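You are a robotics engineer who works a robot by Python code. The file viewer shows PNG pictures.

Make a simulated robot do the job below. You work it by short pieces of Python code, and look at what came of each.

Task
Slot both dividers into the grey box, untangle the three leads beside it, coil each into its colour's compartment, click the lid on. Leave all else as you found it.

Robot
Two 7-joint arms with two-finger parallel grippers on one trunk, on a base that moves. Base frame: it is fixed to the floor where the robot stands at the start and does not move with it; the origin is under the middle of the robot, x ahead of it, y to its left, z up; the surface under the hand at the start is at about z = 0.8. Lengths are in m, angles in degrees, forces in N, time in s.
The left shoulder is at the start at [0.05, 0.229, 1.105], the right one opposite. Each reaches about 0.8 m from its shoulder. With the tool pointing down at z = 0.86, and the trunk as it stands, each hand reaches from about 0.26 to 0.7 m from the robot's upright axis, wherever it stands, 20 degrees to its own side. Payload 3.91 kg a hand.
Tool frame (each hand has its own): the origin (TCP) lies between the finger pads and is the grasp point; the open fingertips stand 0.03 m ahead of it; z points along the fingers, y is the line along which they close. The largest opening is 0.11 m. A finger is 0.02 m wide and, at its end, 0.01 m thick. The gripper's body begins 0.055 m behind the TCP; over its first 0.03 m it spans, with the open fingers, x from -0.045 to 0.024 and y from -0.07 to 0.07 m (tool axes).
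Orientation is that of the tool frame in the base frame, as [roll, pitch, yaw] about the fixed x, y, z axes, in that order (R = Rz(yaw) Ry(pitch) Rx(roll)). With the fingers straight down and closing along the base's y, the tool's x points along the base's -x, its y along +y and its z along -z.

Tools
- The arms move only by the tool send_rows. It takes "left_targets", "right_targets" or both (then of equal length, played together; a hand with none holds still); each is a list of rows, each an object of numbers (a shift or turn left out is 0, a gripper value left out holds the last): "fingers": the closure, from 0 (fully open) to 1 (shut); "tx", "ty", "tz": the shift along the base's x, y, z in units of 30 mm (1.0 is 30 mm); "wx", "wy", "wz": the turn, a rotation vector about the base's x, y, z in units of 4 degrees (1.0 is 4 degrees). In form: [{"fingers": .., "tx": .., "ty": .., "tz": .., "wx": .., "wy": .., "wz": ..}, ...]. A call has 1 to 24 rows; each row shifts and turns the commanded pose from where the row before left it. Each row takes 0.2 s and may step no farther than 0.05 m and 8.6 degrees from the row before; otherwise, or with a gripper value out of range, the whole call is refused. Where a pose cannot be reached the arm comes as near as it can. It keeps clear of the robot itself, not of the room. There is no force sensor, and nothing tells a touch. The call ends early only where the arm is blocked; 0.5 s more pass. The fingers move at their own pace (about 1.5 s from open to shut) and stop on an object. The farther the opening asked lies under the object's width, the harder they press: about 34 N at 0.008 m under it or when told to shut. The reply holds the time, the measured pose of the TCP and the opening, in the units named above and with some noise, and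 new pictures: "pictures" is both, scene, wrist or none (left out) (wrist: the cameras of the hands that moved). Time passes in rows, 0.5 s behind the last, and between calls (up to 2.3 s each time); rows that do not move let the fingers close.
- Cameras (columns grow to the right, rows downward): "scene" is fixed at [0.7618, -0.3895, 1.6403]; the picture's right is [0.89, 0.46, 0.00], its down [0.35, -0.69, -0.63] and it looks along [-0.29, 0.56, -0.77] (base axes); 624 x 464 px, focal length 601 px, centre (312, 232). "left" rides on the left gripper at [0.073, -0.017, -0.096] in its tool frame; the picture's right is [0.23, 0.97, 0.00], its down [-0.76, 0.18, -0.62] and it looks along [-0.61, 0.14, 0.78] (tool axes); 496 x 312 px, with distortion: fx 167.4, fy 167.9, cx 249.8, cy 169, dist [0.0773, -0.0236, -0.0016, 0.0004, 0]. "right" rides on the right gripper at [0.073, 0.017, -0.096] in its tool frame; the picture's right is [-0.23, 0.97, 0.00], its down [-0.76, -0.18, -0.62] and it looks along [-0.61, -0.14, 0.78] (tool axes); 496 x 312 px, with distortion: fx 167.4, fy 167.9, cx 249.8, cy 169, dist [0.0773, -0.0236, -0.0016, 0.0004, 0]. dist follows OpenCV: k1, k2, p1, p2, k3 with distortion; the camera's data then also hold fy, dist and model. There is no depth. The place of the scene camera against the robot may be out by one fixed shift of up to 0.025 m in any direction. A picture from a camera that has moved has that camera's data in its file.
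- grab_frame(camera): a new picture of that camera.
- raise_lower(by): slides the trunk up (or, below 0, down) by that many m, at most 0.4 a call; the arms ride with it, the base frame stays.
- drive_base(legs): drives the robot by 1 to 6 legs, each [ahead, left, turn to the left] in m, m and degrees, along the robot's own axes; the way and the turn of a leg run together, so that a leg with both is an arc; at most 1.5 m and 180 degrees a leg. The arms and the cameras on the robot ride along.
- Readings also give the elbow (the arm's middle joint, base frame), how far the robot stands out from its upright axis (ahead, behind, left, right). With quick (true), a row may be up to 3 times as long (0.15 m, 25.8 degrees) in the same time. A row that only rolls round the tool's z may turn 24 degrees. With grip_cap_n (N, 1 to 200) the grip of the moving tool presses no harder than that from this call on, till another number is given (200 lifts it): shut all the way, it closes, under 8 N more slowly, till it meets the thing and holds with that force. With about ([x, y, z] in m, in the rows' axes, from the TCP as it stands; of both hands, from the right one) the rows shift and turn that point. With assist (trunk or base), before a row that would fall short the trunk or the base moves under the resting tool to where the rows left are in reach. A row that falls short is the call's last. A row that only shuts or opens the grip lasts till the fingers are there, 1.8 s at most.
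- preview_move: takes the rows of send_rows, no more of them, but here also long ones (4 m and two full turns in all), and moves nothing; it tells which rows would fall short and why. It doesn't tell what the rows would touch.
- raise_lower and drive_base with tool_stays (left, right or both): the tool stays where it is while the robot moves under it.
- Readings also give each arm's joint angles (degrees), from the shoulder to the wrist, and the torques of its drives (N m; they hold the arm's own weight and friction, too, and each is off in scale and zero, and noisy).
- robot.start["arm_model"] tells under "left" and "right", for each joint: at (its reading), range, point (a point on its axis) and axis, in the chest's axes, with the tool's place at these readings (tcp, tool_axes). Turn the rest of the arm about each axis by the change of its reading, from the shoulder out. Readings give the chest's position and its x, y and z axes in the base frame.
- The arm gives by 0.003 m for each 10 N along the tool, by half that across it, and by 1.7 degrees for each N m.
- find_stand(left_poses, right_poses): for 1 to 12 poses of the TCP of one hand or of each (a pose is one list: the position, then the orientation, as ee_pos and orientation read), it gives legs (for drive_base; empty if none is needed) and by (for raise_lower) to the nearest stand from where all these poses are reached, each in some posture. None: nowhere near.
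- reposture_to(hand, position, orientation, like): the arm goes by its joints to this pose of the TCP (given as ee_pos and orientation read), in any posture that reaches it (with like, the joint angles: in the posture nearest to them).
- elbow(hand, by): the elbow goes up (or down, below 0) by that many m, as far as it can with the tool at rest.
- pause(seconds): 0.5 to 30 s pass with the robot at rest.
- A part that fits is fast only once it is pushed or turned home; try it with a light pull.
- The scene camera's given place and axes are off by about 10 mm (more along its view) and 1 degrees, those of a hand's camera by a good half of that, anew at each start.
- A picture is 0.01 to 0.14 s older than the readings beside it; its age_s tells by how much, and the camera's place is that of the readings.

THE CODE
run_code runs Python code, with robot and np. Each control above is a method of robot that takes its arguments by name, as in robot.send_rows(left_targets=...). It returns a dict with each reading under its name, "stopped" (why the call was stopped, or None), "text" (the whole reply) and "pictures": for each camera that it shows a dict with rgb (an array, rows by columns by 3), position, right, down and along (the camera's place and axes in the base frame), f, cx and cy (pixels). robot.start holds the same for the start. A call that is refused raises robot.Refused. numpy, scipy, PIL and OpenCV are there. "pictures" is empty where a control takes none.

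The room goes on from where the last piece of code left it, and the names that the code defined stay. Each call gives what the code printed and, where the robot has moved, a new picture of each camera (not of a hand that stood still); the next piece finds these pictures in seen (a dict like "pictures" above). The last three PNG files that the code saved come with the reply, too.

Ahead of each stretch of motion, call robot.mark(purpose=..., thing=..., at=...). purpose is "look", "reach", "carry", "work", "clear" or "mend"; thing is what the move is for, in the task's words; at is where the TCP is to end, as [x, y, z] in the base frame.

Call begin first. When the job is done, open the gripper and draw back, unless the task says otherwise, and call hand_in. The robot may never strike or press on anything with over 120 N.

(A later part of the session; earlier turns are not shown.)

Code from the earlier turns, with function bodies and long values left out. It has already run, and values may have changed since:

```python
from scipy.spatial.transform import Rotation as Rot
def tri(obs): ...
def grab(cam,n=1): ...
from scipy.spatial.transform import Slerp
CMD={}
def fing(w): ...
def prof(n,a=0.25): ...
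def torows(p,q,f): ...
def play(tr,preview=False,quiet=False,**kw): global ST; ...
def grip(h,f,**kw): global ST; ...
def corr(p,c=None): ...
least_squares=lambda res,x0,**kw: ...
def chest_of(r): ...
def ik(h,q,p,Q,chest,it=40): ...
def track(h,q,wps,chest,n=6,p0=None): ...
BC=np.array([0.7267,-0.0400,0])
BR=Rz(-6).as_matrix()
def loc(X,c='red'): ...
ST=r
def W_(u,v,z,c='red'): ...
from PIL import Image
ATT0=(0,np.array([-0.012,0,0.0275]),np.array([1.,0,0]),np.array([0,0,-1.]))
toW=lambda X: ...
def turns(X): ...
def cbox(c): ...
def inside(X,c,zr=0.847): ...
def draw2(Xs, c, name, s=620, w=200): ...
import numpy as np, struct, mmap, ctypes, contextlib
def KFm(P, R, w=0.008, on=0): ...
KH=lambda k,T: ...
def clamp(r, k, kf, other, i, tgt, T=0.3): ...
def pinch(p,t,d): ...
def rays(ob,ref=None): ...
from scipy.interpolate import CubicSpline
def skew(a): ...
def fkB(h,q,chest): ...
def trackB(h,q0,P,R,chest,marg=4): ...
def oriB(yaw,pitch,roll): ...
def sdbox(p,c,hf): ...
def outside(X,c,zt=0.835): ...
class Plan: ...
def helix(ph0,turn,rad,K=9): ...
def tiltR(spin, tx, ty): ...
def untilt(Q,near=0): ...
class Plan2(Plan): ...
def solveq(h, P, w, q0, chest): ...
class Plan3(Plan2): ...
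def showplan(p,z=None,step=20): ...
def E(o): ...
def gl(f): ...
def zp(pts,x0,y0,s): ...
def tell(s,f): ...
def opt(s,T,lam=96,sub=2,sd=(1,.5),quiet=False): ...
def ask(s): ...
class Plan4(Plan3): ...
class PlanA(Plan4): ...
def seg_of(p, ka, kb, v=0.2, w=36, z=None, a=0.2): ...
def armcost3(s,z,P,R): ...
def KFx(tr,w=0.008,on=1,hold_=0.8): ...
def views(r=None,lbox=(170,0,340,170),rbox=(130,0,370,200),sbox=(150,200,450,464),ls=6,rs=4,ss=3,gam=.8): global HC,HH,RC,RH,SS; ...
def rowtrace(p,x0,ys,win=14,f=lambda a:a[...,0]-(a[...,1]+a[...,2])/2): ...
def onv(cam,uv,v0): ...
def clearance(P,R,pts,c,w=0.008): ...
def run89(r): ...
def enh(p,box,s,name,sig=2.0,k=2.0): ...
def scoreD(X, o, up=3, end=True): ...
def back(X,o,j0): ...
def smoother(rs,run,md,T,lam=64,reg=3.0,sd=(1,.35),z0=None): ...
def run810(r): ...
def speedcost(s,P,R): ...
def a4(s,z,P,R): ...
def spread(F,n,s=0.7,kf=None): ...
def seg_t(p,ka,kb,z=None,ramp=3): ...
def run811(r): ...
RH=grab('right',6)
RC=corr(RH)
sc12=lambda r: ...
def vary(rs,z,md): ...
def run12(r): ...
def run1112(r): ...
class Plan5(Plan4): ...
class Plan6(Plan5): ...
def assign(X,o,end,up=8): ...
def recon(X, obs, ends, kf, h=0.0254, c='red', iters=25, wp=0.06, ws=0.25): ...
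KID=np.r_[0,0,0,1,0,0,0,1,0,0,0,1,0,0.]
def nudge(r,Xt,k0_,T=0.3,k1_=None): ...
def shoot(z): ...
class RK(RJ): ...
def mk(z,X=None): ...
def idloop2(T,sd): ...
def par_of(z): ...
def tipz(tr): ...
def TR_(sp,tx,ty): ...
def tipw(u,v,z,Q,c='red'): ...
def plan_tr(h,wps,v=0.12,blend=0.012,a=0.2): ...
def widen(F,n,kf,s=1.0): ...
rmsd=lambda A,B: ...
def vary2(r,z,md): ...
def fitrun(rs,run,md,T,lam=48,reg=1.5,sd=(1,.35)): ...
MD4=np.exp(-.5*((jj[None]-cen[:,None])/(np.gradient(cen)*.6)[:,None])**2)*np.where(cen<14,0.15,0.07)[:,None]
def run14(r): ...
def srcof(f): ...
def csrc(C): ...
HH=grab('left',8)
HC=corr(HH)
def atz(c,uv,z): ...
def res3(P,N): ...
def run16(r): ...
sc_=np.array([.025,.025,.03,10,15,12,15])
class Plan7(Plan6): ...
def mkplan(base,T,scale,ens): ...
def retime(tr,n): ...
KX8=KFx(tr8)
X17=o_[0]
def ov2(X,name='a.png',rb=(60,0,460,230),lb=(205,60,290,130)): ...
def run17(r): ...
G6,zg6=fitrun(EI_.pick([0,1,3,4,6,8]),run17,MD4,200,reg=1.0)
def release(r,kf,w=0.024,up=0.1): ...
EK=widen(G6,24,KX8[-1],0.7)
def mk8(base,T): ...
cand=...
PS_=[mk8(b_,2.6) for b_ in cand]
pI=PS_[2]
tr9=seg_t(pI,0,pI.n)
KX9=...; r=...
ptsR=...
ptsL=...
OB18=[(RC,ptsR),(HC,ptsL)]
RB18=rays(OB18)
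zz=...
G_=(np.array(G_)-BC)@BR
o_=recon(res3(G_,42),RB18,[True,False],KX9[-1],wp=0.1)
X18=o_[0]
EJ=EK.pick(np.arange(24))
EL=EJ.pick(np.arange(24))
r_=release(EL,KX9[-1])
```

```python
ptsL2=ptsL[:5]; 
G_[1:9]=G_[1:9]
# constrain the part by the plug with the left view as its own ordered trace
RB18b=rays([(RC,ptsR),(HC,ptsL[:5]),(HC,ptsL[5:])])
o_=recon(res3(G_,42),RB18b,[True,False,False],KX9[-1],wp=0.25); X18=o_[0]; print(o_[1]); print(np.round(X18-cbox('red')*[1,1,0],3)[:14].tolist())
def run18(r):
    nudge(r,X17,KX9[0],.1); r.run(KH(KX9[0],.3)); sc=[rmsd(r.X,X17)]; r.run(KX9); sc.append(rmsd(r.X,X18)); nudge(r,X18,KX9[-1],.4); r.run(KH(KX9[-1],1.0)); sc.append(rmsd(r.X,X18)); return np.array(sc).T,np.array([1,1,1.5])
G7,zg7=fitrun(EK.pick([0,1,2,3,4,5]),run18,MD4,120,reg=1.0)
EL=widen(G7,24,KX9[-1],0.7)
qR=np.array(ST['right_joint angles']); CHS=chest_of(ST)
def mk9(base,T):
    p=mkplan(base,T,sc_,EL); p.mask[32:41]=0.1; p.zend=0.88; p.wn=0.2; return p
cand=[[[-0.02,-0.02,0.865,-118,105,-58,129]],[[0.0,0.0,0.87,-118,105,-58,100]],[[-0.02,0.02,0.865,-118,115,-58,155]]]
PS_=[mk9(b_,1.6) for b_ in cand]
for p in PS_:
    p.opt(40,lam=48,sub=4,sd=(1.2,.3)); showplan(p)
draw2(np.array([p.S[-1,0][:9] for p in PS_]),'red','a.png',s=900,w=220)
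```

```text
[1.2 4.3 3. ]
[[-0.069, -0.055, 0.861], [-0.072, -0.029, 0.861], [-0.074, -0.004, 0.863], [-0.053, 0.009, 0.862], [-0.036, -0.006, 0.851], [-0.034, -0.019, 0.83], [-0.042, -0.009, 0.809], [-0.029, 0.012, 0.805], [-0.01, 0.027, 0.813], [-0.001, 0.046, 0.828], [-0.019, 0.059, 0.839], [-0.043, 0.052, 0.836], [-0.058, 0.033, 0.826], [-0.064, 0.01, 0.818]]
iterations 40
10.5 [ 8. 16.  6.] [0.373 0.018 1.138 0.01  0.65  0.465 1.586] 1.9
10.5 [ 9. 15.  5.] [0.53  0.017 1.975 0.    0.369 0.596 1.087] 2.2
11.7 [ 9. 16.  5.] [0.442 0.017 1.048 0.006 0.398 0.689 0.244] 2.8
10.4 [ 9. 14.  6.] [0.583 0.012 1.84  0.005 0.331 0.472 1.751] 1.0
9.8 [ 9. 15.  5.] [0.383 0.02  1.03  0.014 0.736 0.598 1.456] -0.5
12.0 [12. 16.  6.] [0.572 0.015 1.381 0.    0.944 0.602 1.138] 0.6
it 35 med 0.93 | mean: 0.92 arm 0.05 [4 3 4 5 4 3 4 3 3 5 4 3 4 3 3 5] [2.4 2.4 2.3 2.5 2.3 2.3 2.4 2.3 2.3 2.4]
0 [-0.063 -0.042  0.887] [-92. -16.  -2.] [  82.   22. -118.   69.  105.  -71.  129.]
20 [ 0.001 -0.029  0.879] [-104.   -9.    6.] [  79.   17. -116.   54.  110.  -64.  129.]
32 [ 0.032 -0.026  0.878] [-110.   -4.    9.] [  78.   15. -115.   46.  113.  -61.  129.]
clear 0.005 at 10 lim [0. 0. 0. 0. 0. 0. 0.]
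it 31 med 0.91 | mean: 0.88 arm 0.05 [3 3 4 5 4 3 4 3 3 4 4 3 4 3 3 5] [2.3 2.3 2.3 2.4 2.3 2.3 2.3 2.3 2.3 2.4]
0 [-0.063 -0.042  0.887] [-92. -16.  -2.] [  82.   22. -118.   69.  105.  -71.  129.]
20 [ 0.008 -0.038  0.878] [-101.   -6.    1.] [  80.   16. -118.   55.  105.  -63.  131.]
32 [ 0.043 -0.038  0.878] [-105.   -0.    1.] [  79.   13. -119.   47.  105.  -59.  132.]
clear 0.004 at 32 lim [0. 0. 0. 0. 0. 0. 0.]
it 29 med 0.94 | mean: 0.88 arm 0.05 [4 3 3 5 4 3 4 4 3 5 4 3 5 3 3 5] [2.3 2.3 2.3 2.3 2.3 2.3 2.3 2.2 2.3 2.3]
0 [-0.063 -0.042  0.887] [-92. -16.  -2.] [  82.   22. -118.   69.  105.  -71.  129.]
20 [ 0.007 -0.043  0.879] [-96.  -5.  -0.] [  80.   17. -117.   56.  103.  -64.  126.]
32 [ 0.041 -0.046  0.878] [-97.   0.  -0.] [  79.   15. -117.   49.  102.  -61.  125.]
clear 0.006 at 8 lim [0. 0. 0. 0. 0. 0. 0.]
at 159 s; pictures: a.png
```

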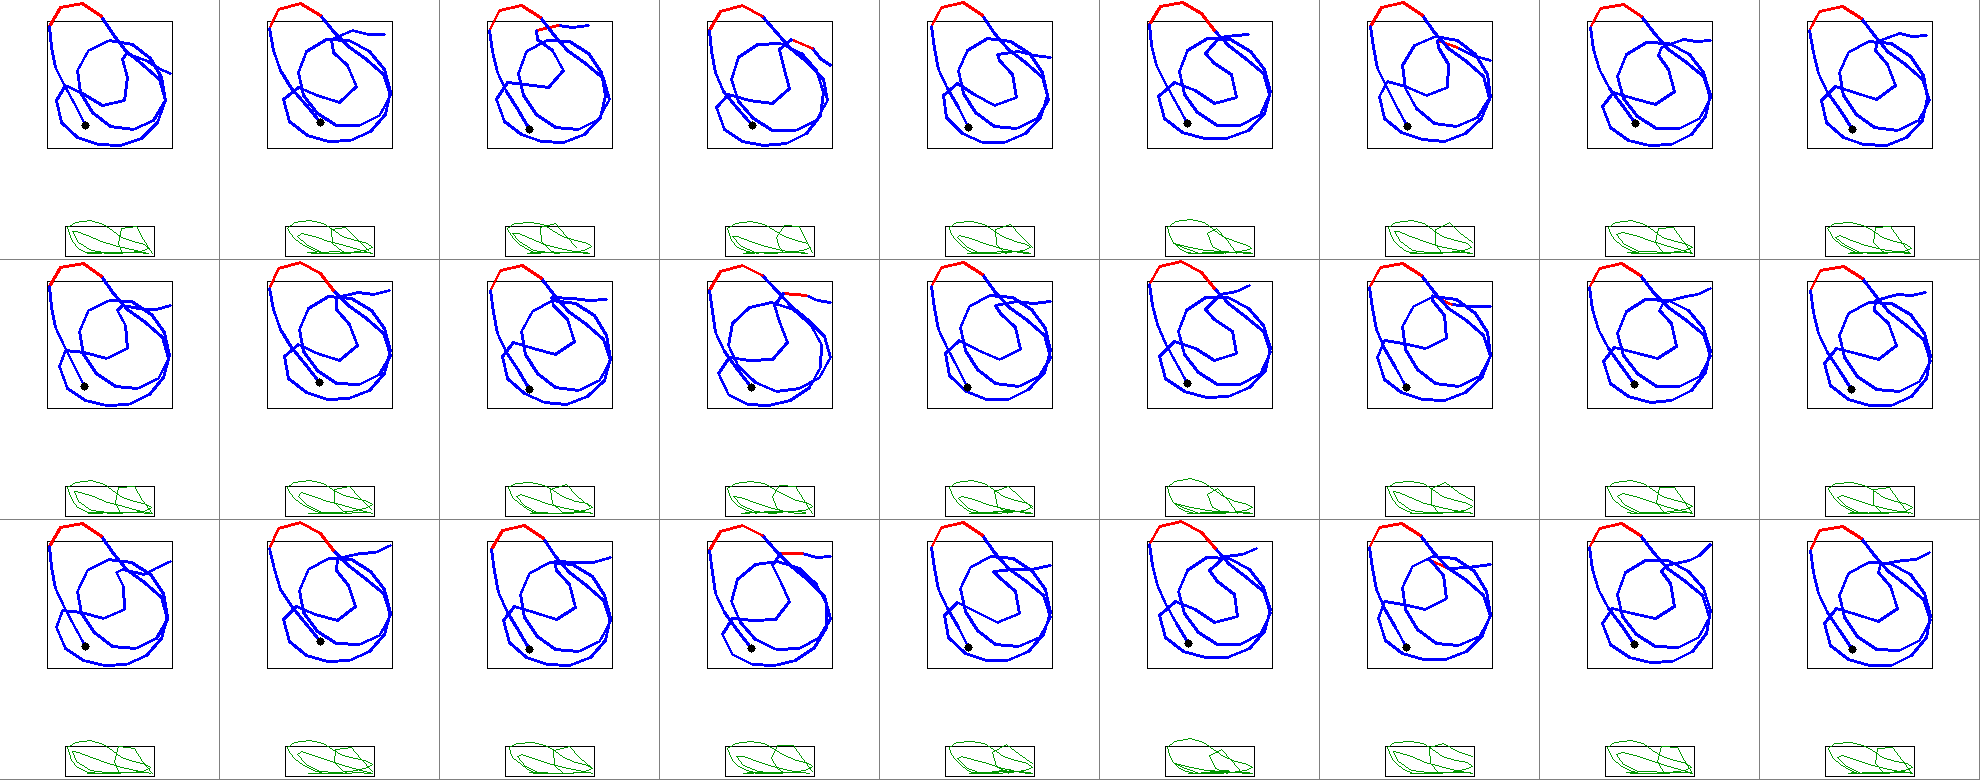

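```python
Qa=TR_(-102,-2,3); pa=W_(0.030,-0.032,0.876)
Qb=TR_(-98,14,0); pb=W_(0.075,0.02,0.93)
tra=plan_tr('right',[(pa,Qa)],v=0.09)
print(len(tra[0])-1, tipz(tra).round(3)[[0,2,4,-1]])
r_=EL.pick(np.arange(24)); r_.run(KFx(tra)); r_=release(r_,KFx(tra)[-1],0.03); print((~inside(r_.X,'red')).sum(1),turns(r_.X).round(1))
draw2(np.array([r_.X[:9],r_.X[9:18]]),'red','a.png',s=900,w=220)
q_=track('right',qR,[(pa,Qa),(pb,Qb),tipw(0.095,0.035,0.845,Qb),tipw(0.045,0.02,0.825,Qb)],CHS)
for p_ in (pb,tipw(0.095,0.035,0.845,Qb)[0]):
    q_,_,_=ik('right',q_,p_,Qb,CHS); x_,R_,pts_,_=fkB('right',q_[None],CHS); print(((pts_[0,5]-BC)@BR).round(3),clearance(x_,R_,pts_,'red'))
```

```text
8 [[-0.058 -0.032  0.855]
 [-0.039 -0.03   0.853]
 [-0.008 -0.047  0.85 ]
 [ 0.042 -0.042  0.845]]
[4 3 4 5 4 3 4 3 5 5 4 3 4 3 3 5 4 3 4 3 5 3 4 3] [2.3 2.4 2.4 2.4 2.3 2.3 2.3 2.3 2.3 2.5 2.3 2.3 1.3 2.3 2.4 2.5 1.3 2.3 2.3 2.3 2.3 2.5 2.4 2.3]
[ 0.738 -0.216  0.876] [  78.   15. -115.   50.  103.  -61.  129.] elb [ 0.5  -0.34  1.21] err 0.0
[ 0.789 -0.169  0.93 ] [  85.   10. -119.   56.   92.  -53.  142.] elb [ 0.52 -0.31  1.25] err 0.0
[ 0.803 -0.155  0.874] [  76.    1. -118.   36.   94.  -51.  133.] elb [ 0.51 -0.26  1.19] err 0.0
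[ 0.752 -0.165  0.854] [  79.   10. -124.   58.   86.  -46.  150.] elb [ 0.51 -0.31  1.21] err 0.0
[ 0.029 -0.122  1.114] [0.026]
[ 0.042 -0.107  1.058] [-0.0117]
at 159 s; pictures: a.png
```

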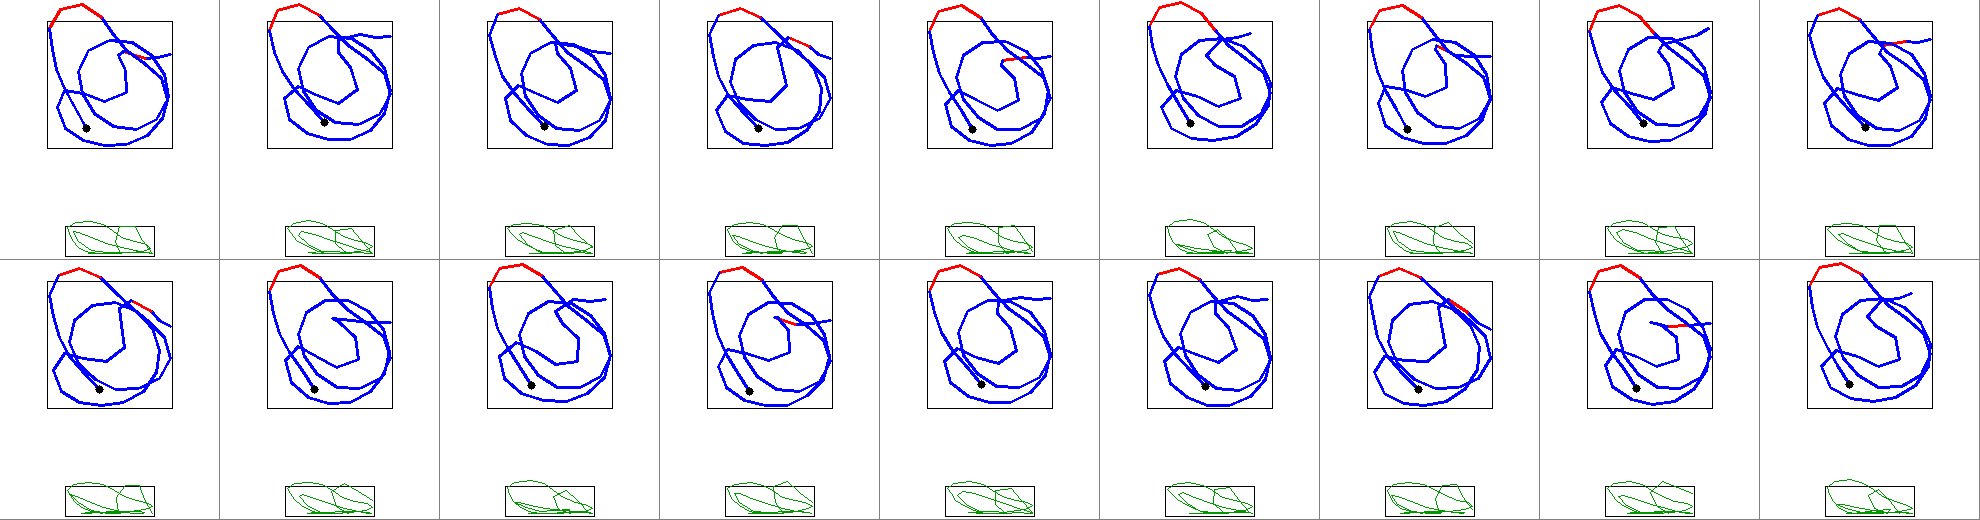

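```python
robot.mark(purpose='carry',thing='red lead: its end into the red compartment',at=[float(a) for a in pa])
r=play({'right':tra})
robot.mark(purpose='clear',thing='red lead',at=[float(a) for a in pa])
grip('right',fing(0.026))
robot.mark(purpose='reach',thing='red lead: the bend over the back rim',at=[float(a) for a in pb])
trb=plan_tr('right',[(pa+[0.003,0.003,0.035],Qa),(pb,Qb)],v=0.1,blend=0.02)
r=play({'right':trb})
views(lbox=(200,50,300,140),rbox=(60,0,420,230),sbox=(280,390,460,464),ls=8,rs=3,ss=6)
```

```text
t 161.1 stopped None
right [0.7377, -0.2152, 0.877] [-177.3, -2.8, 77.9] open 0.0083 err mm [-0.7  0.6  1. ] deg [ 0.1  0.4 -0. ]
   J [78.2, 15.2, -114.9, 50.2, 103.8, -61.6, 128.9] T [15.07, 0.07, 4.61, -2.73, -0.3, 0.28, 0.12] elb [0.5018, -0.3372, 1.2082]
t 161.9 stopped None
right [0.7377, -0.2155, 0.8771] [-177.3, -2.8, 77.9] open 0.0265 err mm [-0.7  0.3  1.1] deg [ 0.1  0.4 -0. ]
   J [78.2, 15.3, -114.9, 50.2, 103.8, -61.6, 128.9] T [14.09, -0.57, 5.44, -3.0, -0.16, 0.22, 0.04] elb [0.5018, -0.3372, 1.2082]
t 164.3 stopped None
right [0.7877, -0.1685, 0.9316] [166.0, -0.6, 81.8] open 0.0265 err mm [-0.9  0.3  1.6] deg [ 0.1 -0.  -0.3]
   J [85.4, 10.4, -118.6, 56.2, 91.5, -53.5, 142.3] T [15.15, 0.07, 5.23, -3.47, -0.59, 0.47, 0.05] elb [0.5154, -0.3138, 1.2454]
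at 164 s; pictures: scene, right, a.png, b.png
```

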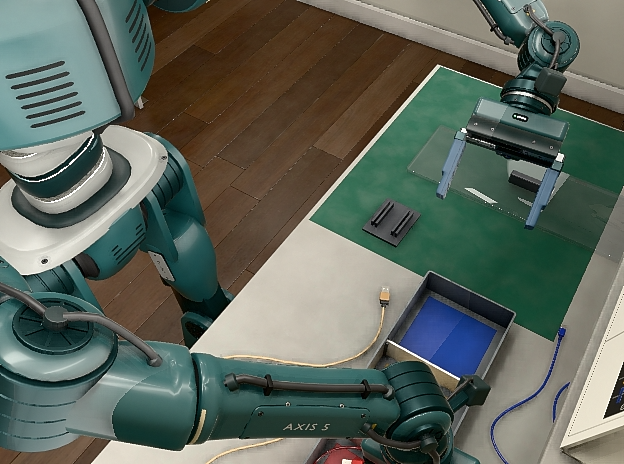

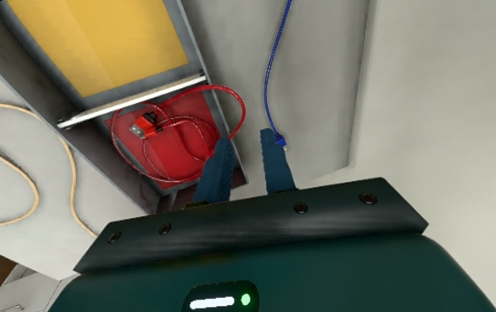

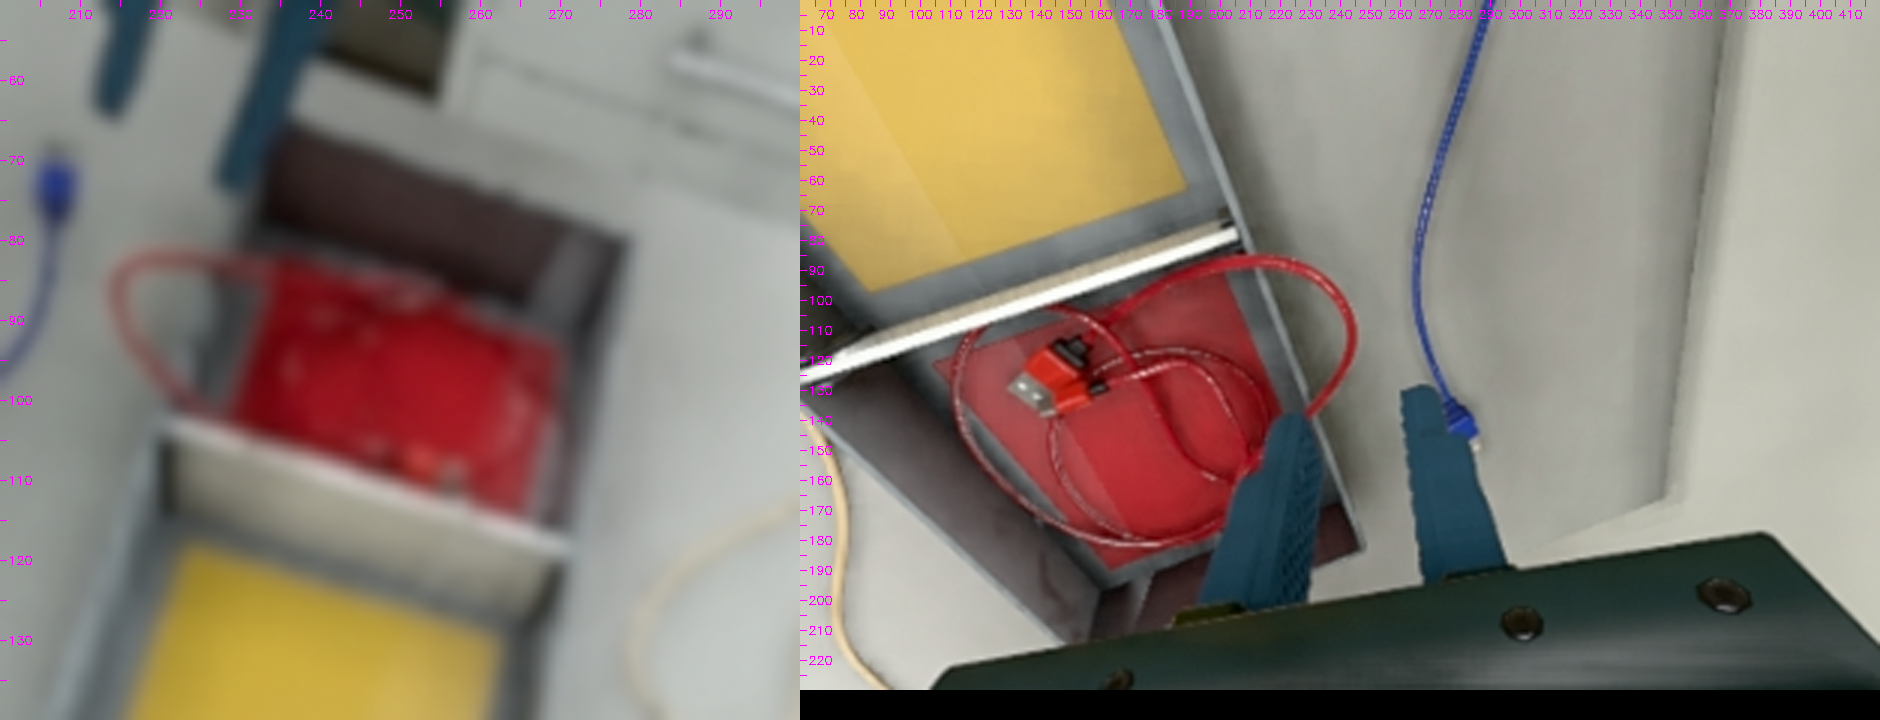

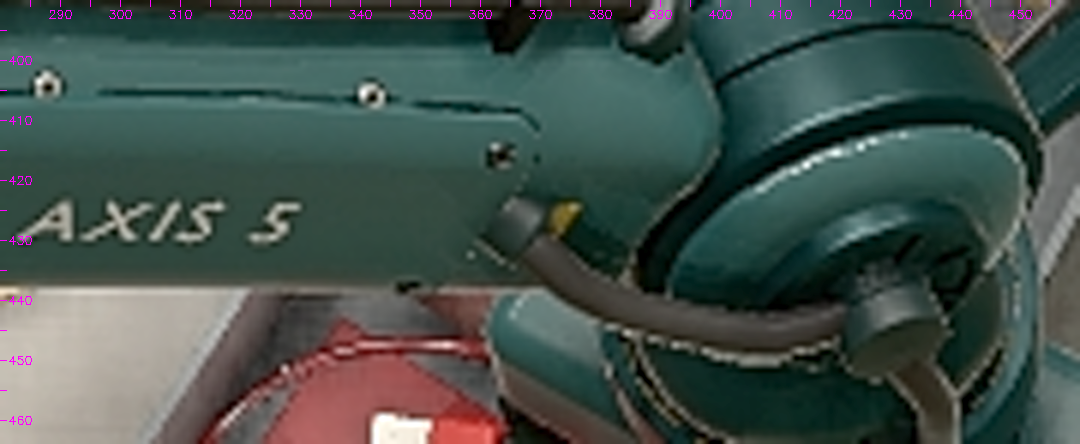

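```python
RH=grab('right',8); RC=corr(RH)
Image.fromarray(enh(RH,(100,70,260,200),11,None,1.2,1.0)).save('a.png')
HH=grab('left',8); HC=corr(HH)
Image.fromarray(enh(HH,(208,70,283,125),16,None,1.6,2.5)).save('b.png')
```

```text
at 164 s; pictures: a.png, b.png
```

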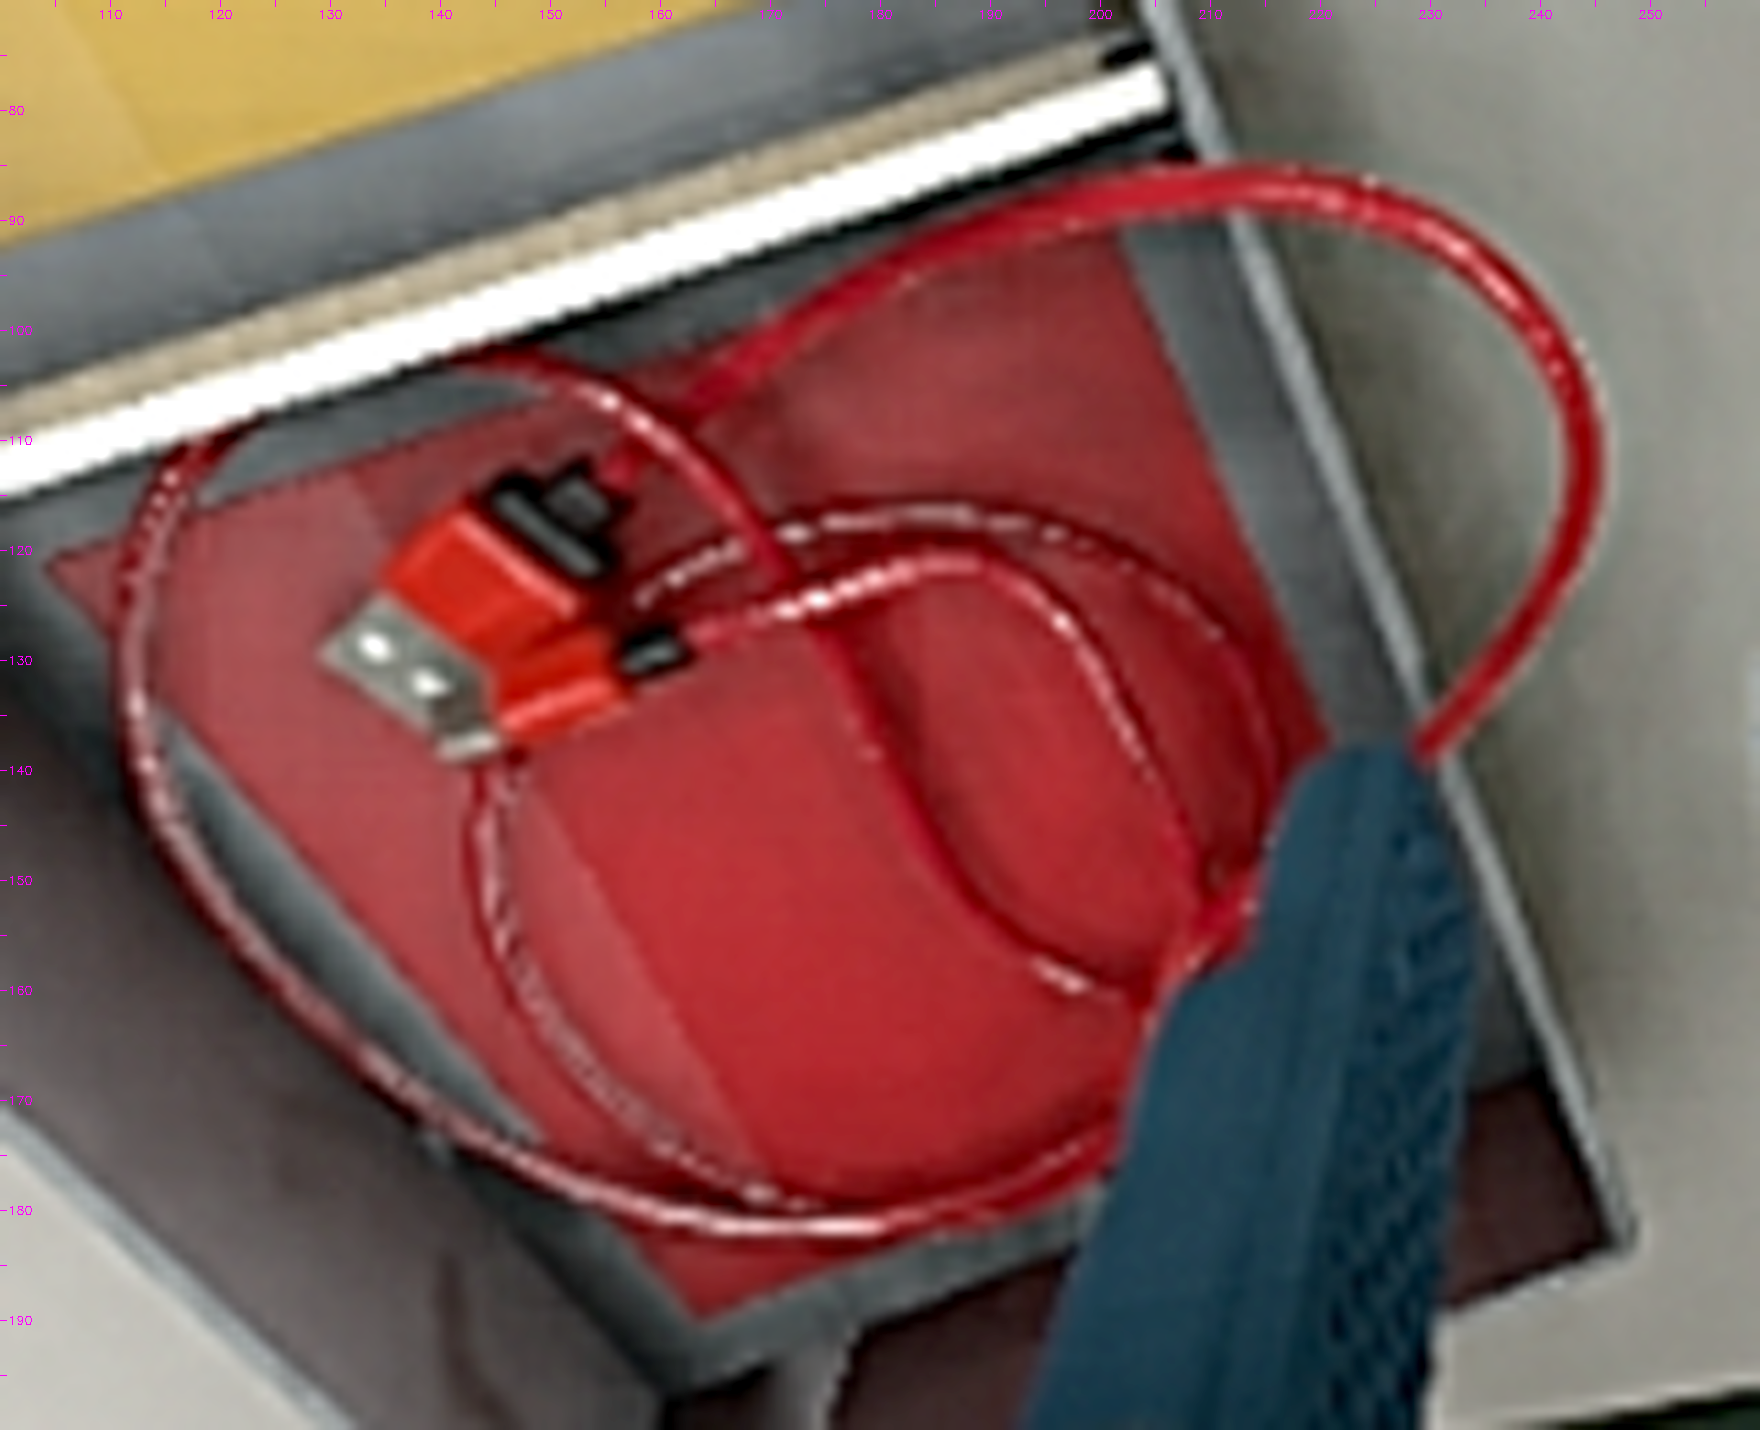

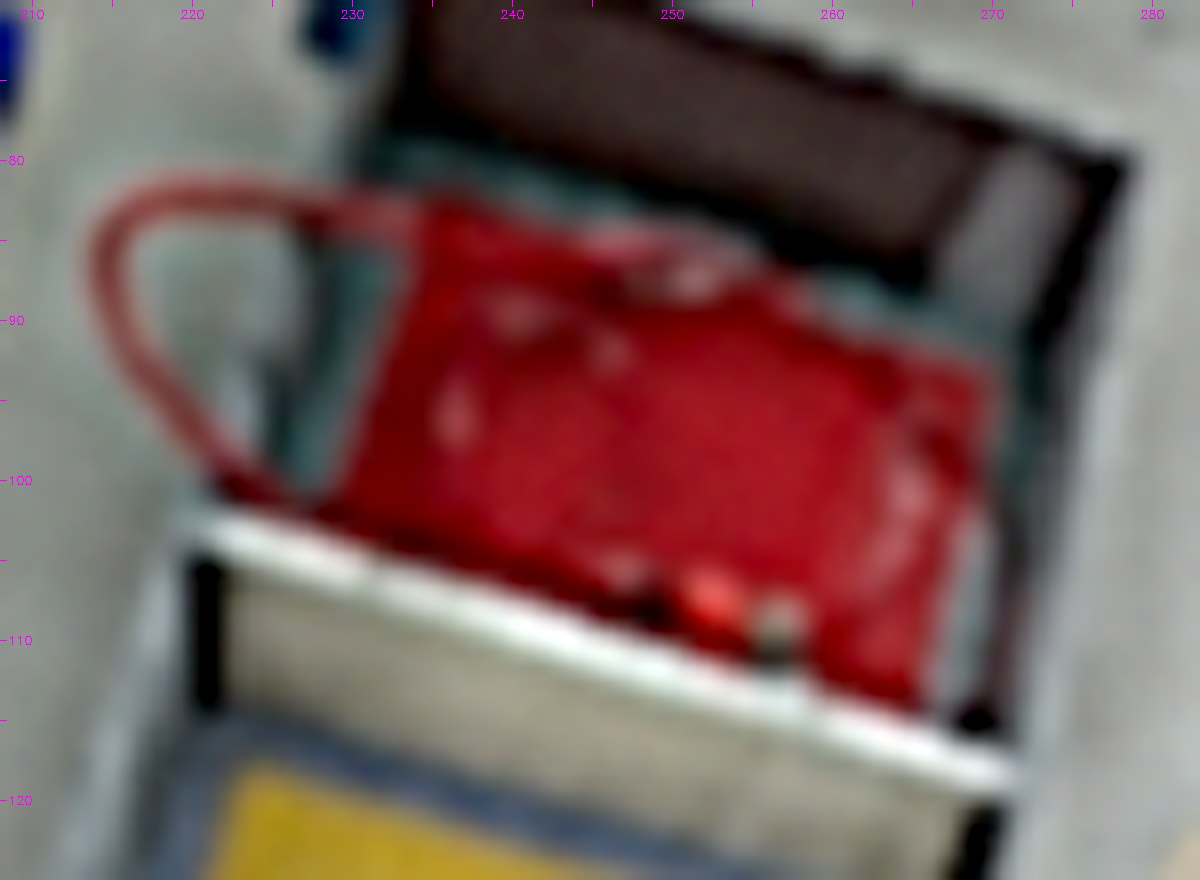

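```python
def recon2(X,obs,ends,h=0.0254,iters=12,wp=0.1,ws=0.2,fix=None,zf=0.8045):
    # X in box coordinates; obs: ordered traces; fix: list of (node, point, weight)
    X0_=X.copy(); X=X.copy(); N=len(X)
    for it in range(iters):
        U=[assign(toW(X),o,e) for o,e in zip(obs,ends)]
        Bs=[CubicSpline(np.arange(N),np.eye(N))(u) for u in U]
        def f(x):
            Y=x.reshape(N,3); out=[]
            for (cam,D,dep),Bm in zip(obs,Bs):
                r=toW(Bm@Y)-cam; out.append((np.cross(r,D)/np.linalg.norm(r,axis=1,keepdims=True)*min(dep,0.3)*(0.7 if dep<.5 else 1.5)).ravel())
            out+=[3*(np.linalg.norm(np.diff(Y,axis=0),axis=1)-h),ws*np.diff(Y,3,axis=0).ravel()*.5,wp*(Y-X0_).ravel(),2*np.maximum(0,zf-Y[:,2])]
            for i,p,w in (fix or []): out.append(w*(Y[i]-p))
            return np.concatenate(out)
        s=least_squares(f,X.ravel(),max_nfev=4); X=s.x.reshape(N,3)
    e=[]
    for (cam,D,dep),Bm in zip(obs,Bs): r=toW(Bm@X)-cam; e.append(np.sqrt((np.cross(r,D)**2).sum(1).mean())*1000)
    return X,np.round(e,1)
R19,L19=RH,HH
tR=[(450,748,.826),(660,650,.828),(820,598,.829),(960,565,.826),(1080,640,.818),(1160,790,.81),(1200,920,.805),(1110,995,.805),(980,930,.805),(880,760,.808),(780,560,.814),(620,405,.82),(480,360,.822),(220,440,.822),(135,620,.82),(160,820,.816),(290,1000,.812),(470,1140,.81),(680,1215,.809),(870,1225,.808),(1080,1160,.806),(1275,790,.805),(1200,620,.805),(1050,530,.805),(900,512,.805),(680,570,.805),(490,830,.805),(540,1000,.805),(690,1160,.805),(900,1205,.812),(1090,1135,.82),(1190,965,.832),(1250,880,.838),(1430,745,.85),(1560,580,.854),(1585,430,.856),(1490,275,.855),(1340,200,.852),(1200,185,.85),(1000,215,.843),(820,305,.832),(620,465,.816),(545,530,.812),(380,690,.807)]
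ptsR=zp([t[:2] for t in tR],100,70,11)
ptsL=zp([(430,220),(300,205),(200,197),(125,220),(110,270),(150,375),(230,475)],208,70,16); ptsL3=zp([(770,630),(710,600),(650,605)],208,70,16)
RB19=rays([(RC,ptsR),(HC,ptsL)])
G_=(np.array([atz(RC,uv,t[2]) for uv,t in zip(ptsR,tR)])-BC)@BR; print(np.linalg.norm(np.diff(G_,axis=0),axis=1).sum())
X19,e_=recon2(res3(G_,42),RB19,[True,False],h=0.0250,wp=0.15); print(e_); print(np.round(X19-cbox('red')*[1,1,0],3).tolist(),turns(X19))
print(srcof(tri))
for a_,b_ in (((142,137.5),ptsL3[0]),((150,133),ptsL3[1]),((160,129),ptsL3[2]),((134,131),ptsL3[0]),((144,123),ptsL3[1]),((151,117),ptsL3[2])):
    o_=tri([(RC,a_),(HC,b_)]); print(loc(o_[0]),o_[1:])
ov2(X19,rb=(60,40,300,230)); draw2(np.array([[X19]]),'red','b.png',s=900,w=220)
```

```text
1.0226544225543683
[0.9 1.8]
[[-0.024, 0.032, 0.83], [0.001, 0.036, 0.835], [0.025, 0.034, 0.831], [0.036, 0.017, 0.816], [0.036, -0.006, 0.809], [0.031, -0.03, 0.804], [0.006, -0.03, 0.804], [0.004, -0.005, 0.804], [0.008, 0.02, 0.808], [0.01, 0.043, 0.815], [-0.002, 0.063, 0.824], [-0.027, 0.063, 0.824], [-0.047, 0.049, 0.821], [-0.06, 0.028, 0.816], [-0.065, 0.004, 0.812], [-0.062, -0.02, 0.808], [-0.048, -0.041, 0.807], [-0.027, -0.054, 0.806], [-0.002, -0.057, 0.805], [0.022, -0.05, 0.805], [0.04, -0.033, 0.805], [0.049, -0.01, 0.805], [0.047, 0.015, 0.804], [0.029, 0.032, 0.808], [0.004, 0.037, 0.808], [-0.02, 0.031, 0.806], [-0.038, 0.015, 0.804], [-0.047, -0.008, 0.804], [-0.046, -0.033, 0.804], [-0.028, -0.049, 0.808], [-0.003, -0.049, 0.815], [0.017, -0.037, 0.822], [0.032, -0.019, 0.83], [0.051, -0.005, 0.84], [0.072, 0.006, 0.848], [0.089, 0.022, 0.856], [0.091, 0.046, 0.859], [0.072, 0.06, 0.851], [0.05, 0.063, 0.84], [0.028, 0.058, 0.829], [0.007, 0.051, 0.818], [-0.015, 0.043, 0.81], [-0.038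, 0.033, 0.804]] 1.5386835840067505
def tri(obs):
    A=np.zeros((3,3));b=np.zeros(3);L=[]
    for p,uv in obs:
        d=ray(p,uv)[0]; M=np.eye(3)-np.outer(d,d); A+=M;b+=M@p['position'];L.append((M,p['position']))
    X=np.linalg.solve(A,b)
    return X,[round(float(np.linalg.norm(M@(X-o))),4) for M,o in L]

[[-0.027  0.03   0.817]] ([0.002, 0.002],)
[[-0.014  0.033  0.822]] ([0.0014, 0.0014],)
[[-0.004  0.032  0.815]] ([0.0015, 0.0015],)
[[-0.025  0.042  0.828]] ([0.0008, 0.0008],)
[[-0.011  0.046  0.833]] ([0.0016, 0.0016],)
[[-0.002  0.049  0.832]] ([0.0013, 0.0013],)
at 164 s; pictures: a.png, b.png
```

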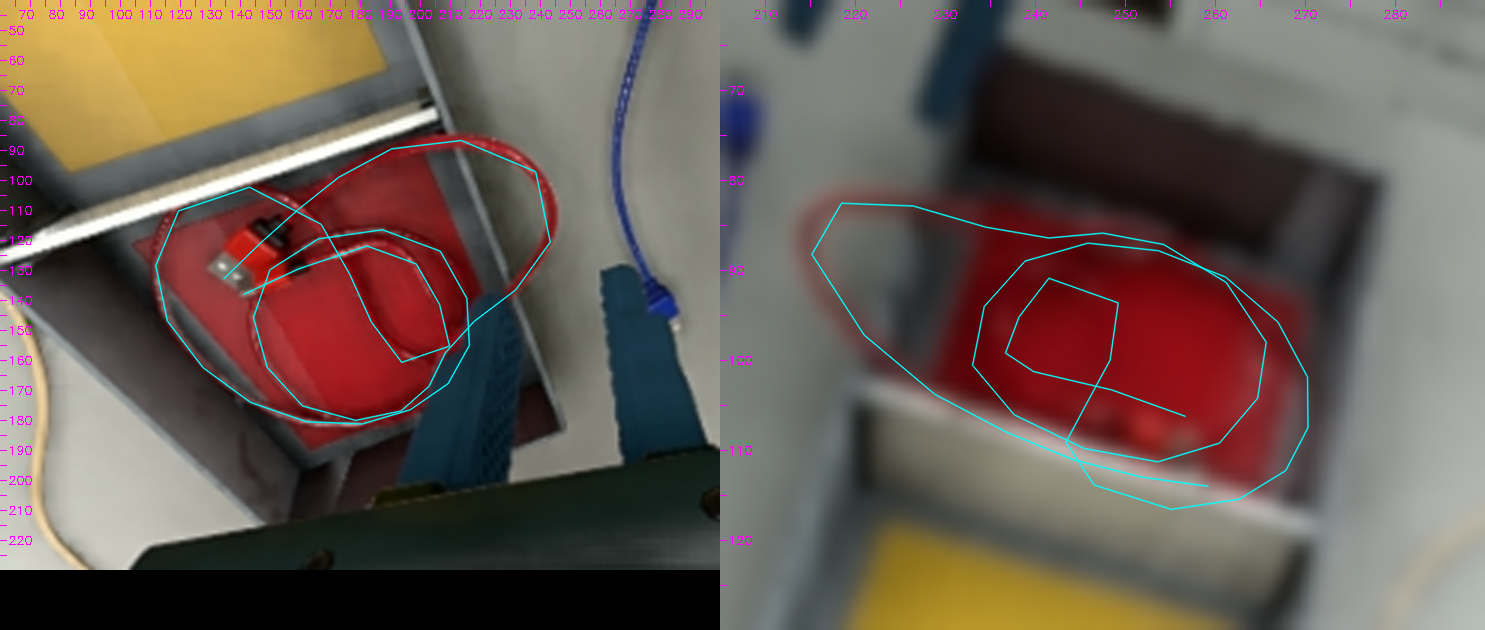

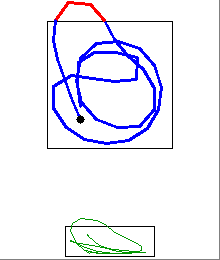

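```python
def nudge2(r,Xt,T=0.4):
    r.free(0); X0_=r.n('x').copy(); Xt=Xt-[0,0,.8]; n=int(T/0.05); r.n('pm1')[:]=1; r.n('sm1')[:]=0; r.n('pp1')[:]=X0_
    for u in np.arange(1,n+1)/n:
        r.n('pp1')[:]=X0_+u*(Xt-X0_); r.run(KH(KID,.05),KH(KID,.05))
    r.free(1); r.n('v')[:]=0; r.n('anc')[:]=0
o_=recon2(res3(G_,42),RB19,[True,False],h=0.0254,wp=0.15,fix=[(0,np.array([-0.027,0.03,0.82])+cbox('red')*[1,1,0],.5)]); X19=o_[0]
EM=EL.pick(np.arange(24)); EM.run(KFx(tra)); print(turns(EM.X).round(1))
r_=EM.pick(np.arange(24)); nudge2(r_,X19,0.8); r_.run(KH(KID,1.5)); print(rmsd(r_.X,X19).round())
def run19(r):
    nudge2(r,X19,0.8); r.run(KH(KID,1.2)); return rmsd(r.X,X19)[:,None],np.array([1.])
G8,zg8=fitrun(EM.pick(np.arange(6)),run19,MD4,50,reg=1.0)
EM=widen(G8,18,KID,0.5); print(rmsd(EM.X,X19).round())
print(loc(atz(RC,(244.5,110),0.856)),loc(atz(RC,(240,99),0.856)),loc(atz(RC,(242,123),0.854)),loc(atz(RC,(211,87),0.849)),loc(atz(RC,(231,137),0.849)))
print(loc(tri([(RC,(244.5,110)),(HC,(214.9,86))])[0]))
```

```text
[1.3 1.4 1.4 1.4 1.3 1.3 1.3 1.4 1.4 1.4 1.4 1.4 1.4 1.4 1.4 1.4 1.3 1.3 1.4 1.4 1.4 1.4 1.3 1.4]
[ 8. 25.  7. 40.  6. 19.  7. 32. 13. 40.  7. 20.  8. 27. 17. 39.  8. 18.  6. 29. 14. 41.  9. 19.]
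iterations 43
4.0 [3.] [0.344 0.016 0.734 0.01  0.479 0.413 1.282] -0.0
6.6 [4.] [0.444 0.012 2.837 0.    0.279 0.7   0.57 ] -5.2
4.3 [4.] [0.437 0.019 0.614 0.007 0.426 0.68  0.272] -1.3
5.7 [4.] [0.361 0.012 1.164 0.01  0.351 0.514 1.373] -1.0
4.7 [4.] [0.347 0.019 0.808 0.008 0.621 0.568 1.534] -0.4
8.0 [7.] [0.389 0.016 0.811 0.    0.69  0.711 1.308] -1.2
[5. 6. 4. 5. 6. 7. 4. 5. 4. 6. 5. 7. 5. 5. 4. 9. 6. 7.]
[[0.094 0.032 0.856]] [[0.092 0.043 0.856]] [[0.087 0.019 0.854]] [[0.07  0.06  0.849]] [[0.071 0.006 0.849]]
[[0.095 0.03  0.849]]
at 164 s; pictures: none, as the robot has not moved
```

```python
def kf_of(p,Q,w=0.003,on=1): return KFm(np.array(p)[None],Q.as_matrix()[None],w,on)[0]
def path_kf(wps,T,w=0.003,on=1):
    P=np.array([p for p,Q in wps]); Q=Rot.concatenate([Q for p,Q in wps]); s=np.r_[0,np.cumsum(np.maximum(np.linalg.norm(np.diff(P,axis=0),axis=1),1e-4))]; n=int(round(T/.05)); u=np.clip(prof(n,.2)*s[-1],0,s[-1])
    return KFm(np.c_[[np.interp(u,s,P[:,k]) for k in range(3)]].T,Slerp(s,Q)(u).as_matrix(),w,on)
Qg=TR_(-98,12,0); g0=tipw(0.0955,0.032,0.846,Qg); g1=tipw(0.088,0.031,0.857,Qg)
EP=EM.pick(np.arange(18)); clamp(EP,0,kf_of(*g0,on=0),KID,np.full(18,35),pinch)
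res=[]
for u_ in (0.035,0.048):
  for v_ in (-0.015,0.005,0.025,0.04):
    for sp in (-98,-120,-80):
      for z_ in (0.813,0.822):
        Qe=TR_(sp,4,0); g2=tipw(u_+.003,(v_+.03)/2,0.856,Qe); g3=tipw(u_,v_,z_,Qe)
        r_=EP.pick(np.arange(18)); k=path_kf([g0,g1,g2,g3],2.5); r_.run(k); r_.free(0); k2=KH(k[-1],2.0); k2[:,12]=np.interp(range(41),[0,4],[.003,.012]); k2[:,2]+=np.interp(range(41),[6,26],[0,0.07]); r_.run(k2)
        res.append(((u_,v_,sp,z_),(~inside(r_.X,'red')).sum(1).mean(),np.sort(r_.X[:,:,2].max(1))[[9,-1]],turns(r_.X).mean(),r_.X))
res.sort(key=lambda a:a[1]+100*a[2][0])
for a in res[:14]+res[-3:]: print(a[0],round(a[1],2),a[2].round(3),round(a[3],2))
draw2(np.array([a[4][:9] for a in res[:3]]),'red','a.png',s=900,w=220)
```

```text
(0.048, 0.005, -80, 0.813) 0.0 [0.825 0.842] 1.82
(0.048, 0.005, -98, 0.813) 0.0 [0.825 0.838] 1.82
(0.035, 0.025, -120, 0.813) 0.0 [0.825 0.839] 1.83
(0.035, 0.025, -98, 0.813) 0.0 [0.825 0.839] 1.86
(0.048, 0.04, -98, 0.813) 0.0 [0.826 0.838] 1.84
(0.035, 0.005, -80, 0.813) 0.0 [0.826 0.841] 1.87
(0.048, -0.015, -120, 0.813) 0.0 [0.826 0.836] 1.75
(0.035, 0.005, -120, 0.813) 0.0 [0.826 0.838] 1.82
(0.048, 0.005, -120, 0.813) 0.0 [0.826 0.839] 1.77
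(0.035, 0.005, -98, 0.813) 0.0 [0.827 0.839] 1.85
(0.048, -0.015, -80, 0.813) 0.0 [0.827 0.836] 1.8
(0.035, 0.04, -98, 0.813) 0.0 [0.827 0.838] 1.87
(0.048, 0.04, -120, 0.813) 0.0 [0.827 0.839] 1.77
(0.035, 0.025, -80, 0.813) 0.0 [0.827 0.838] 1.88
(0.048, 0.04, -80, 0.822) 0.0 [0.834 0.841] 1.82
(0.035, -0.015, -120, 0.822) 0.0 [0.835 0.837] 1.77
(0.035, 0.04, -120, 0.822) 0.11 [0.835 0.849] 1.82
at 164 s; pictures: a.png
```

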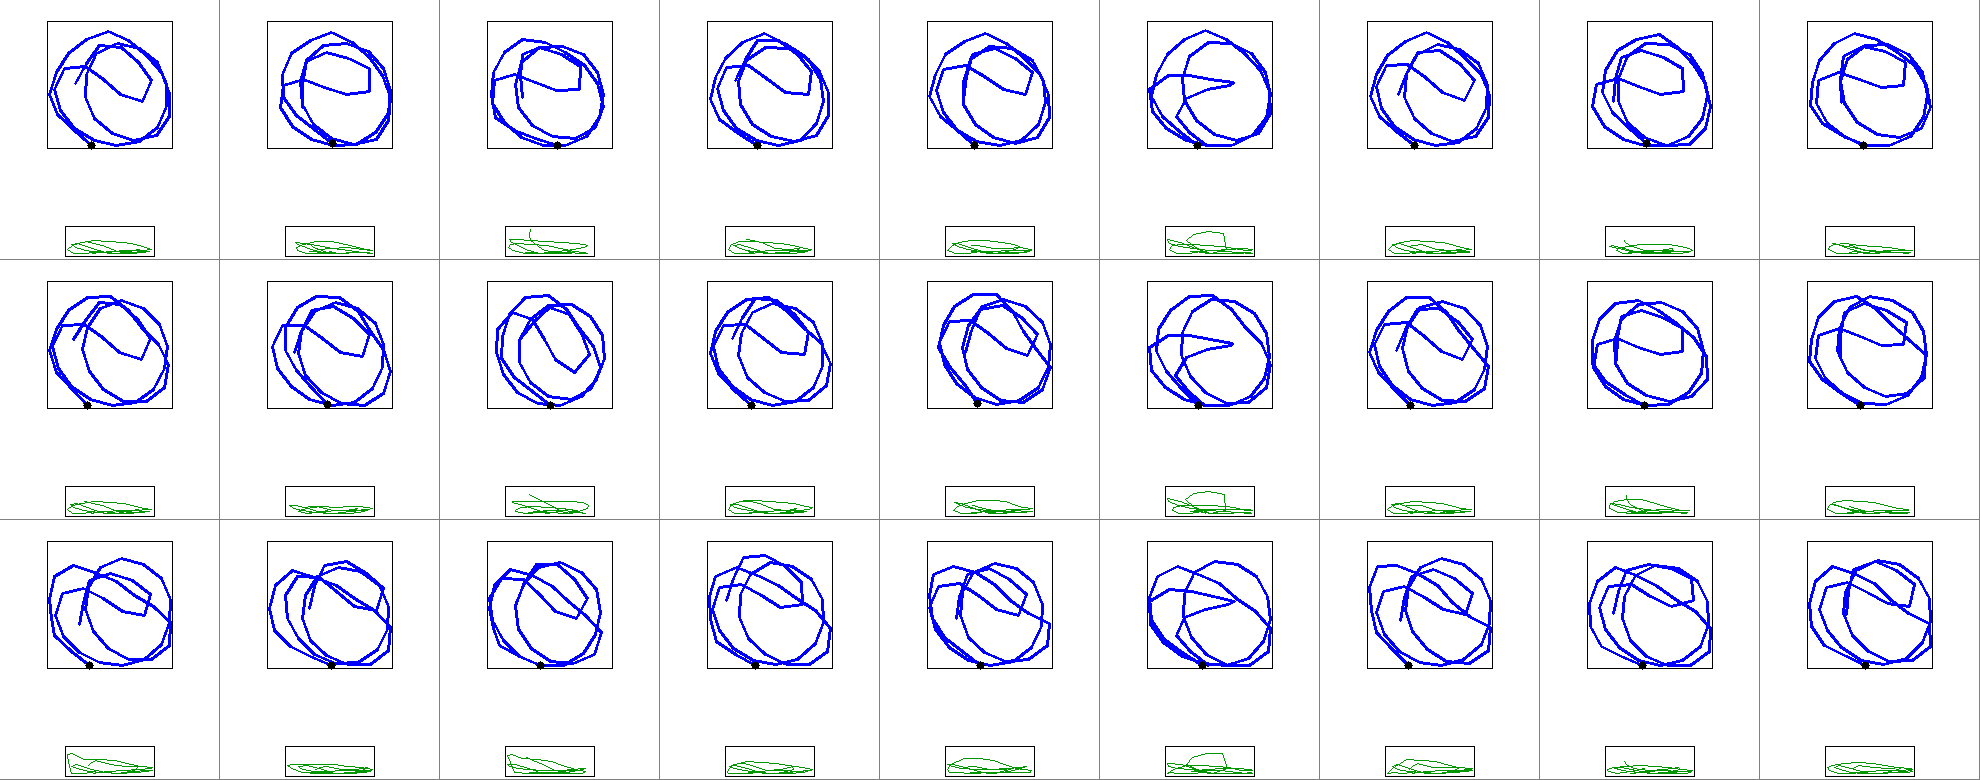

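```python
Qg=TR_(-96,12,0); g0=tipw(0.0960,0.032,0.8445,Qg); gpre=tipw(0.094,0.031,0.868,Qg)
trc=plan_tr('right',[(gpre[0],Qg,fing(0.017)),(g0[0],Qg,fing(0.017))],v=0.06,blend=0.01)
print(len(trc[0])-1)
robot.mark(purpose='reach',thing='red lead: the bend over the back rim',at=[float(a) for a in g0[0]])
r=play({'right':trc})
views(lbox=(200,50,300,140),rbox=(100,0,380,200),sbox=(280,390,460,464),ls=8,rs=4,ss=6)
```

```text
7
t 165.9 stopped None
right [0.8035, -0.1584, 0.8748] [168.2, 0.1, 83.6] open 0.0168 err mm [-1. -0.  1.] deg [-0.1  0.2 -0.4]
   J [74.2, -0.1, -114.4, 31.6, 94.7, -54.1, 126.6] T [14.45, -1.64, 4.05, -3.53, -0.35, 0.57, 0.03] elb [0.5148, -0.2558, 1.1859]
at 166 s; pictures: scene, right, a.png, b.png
```

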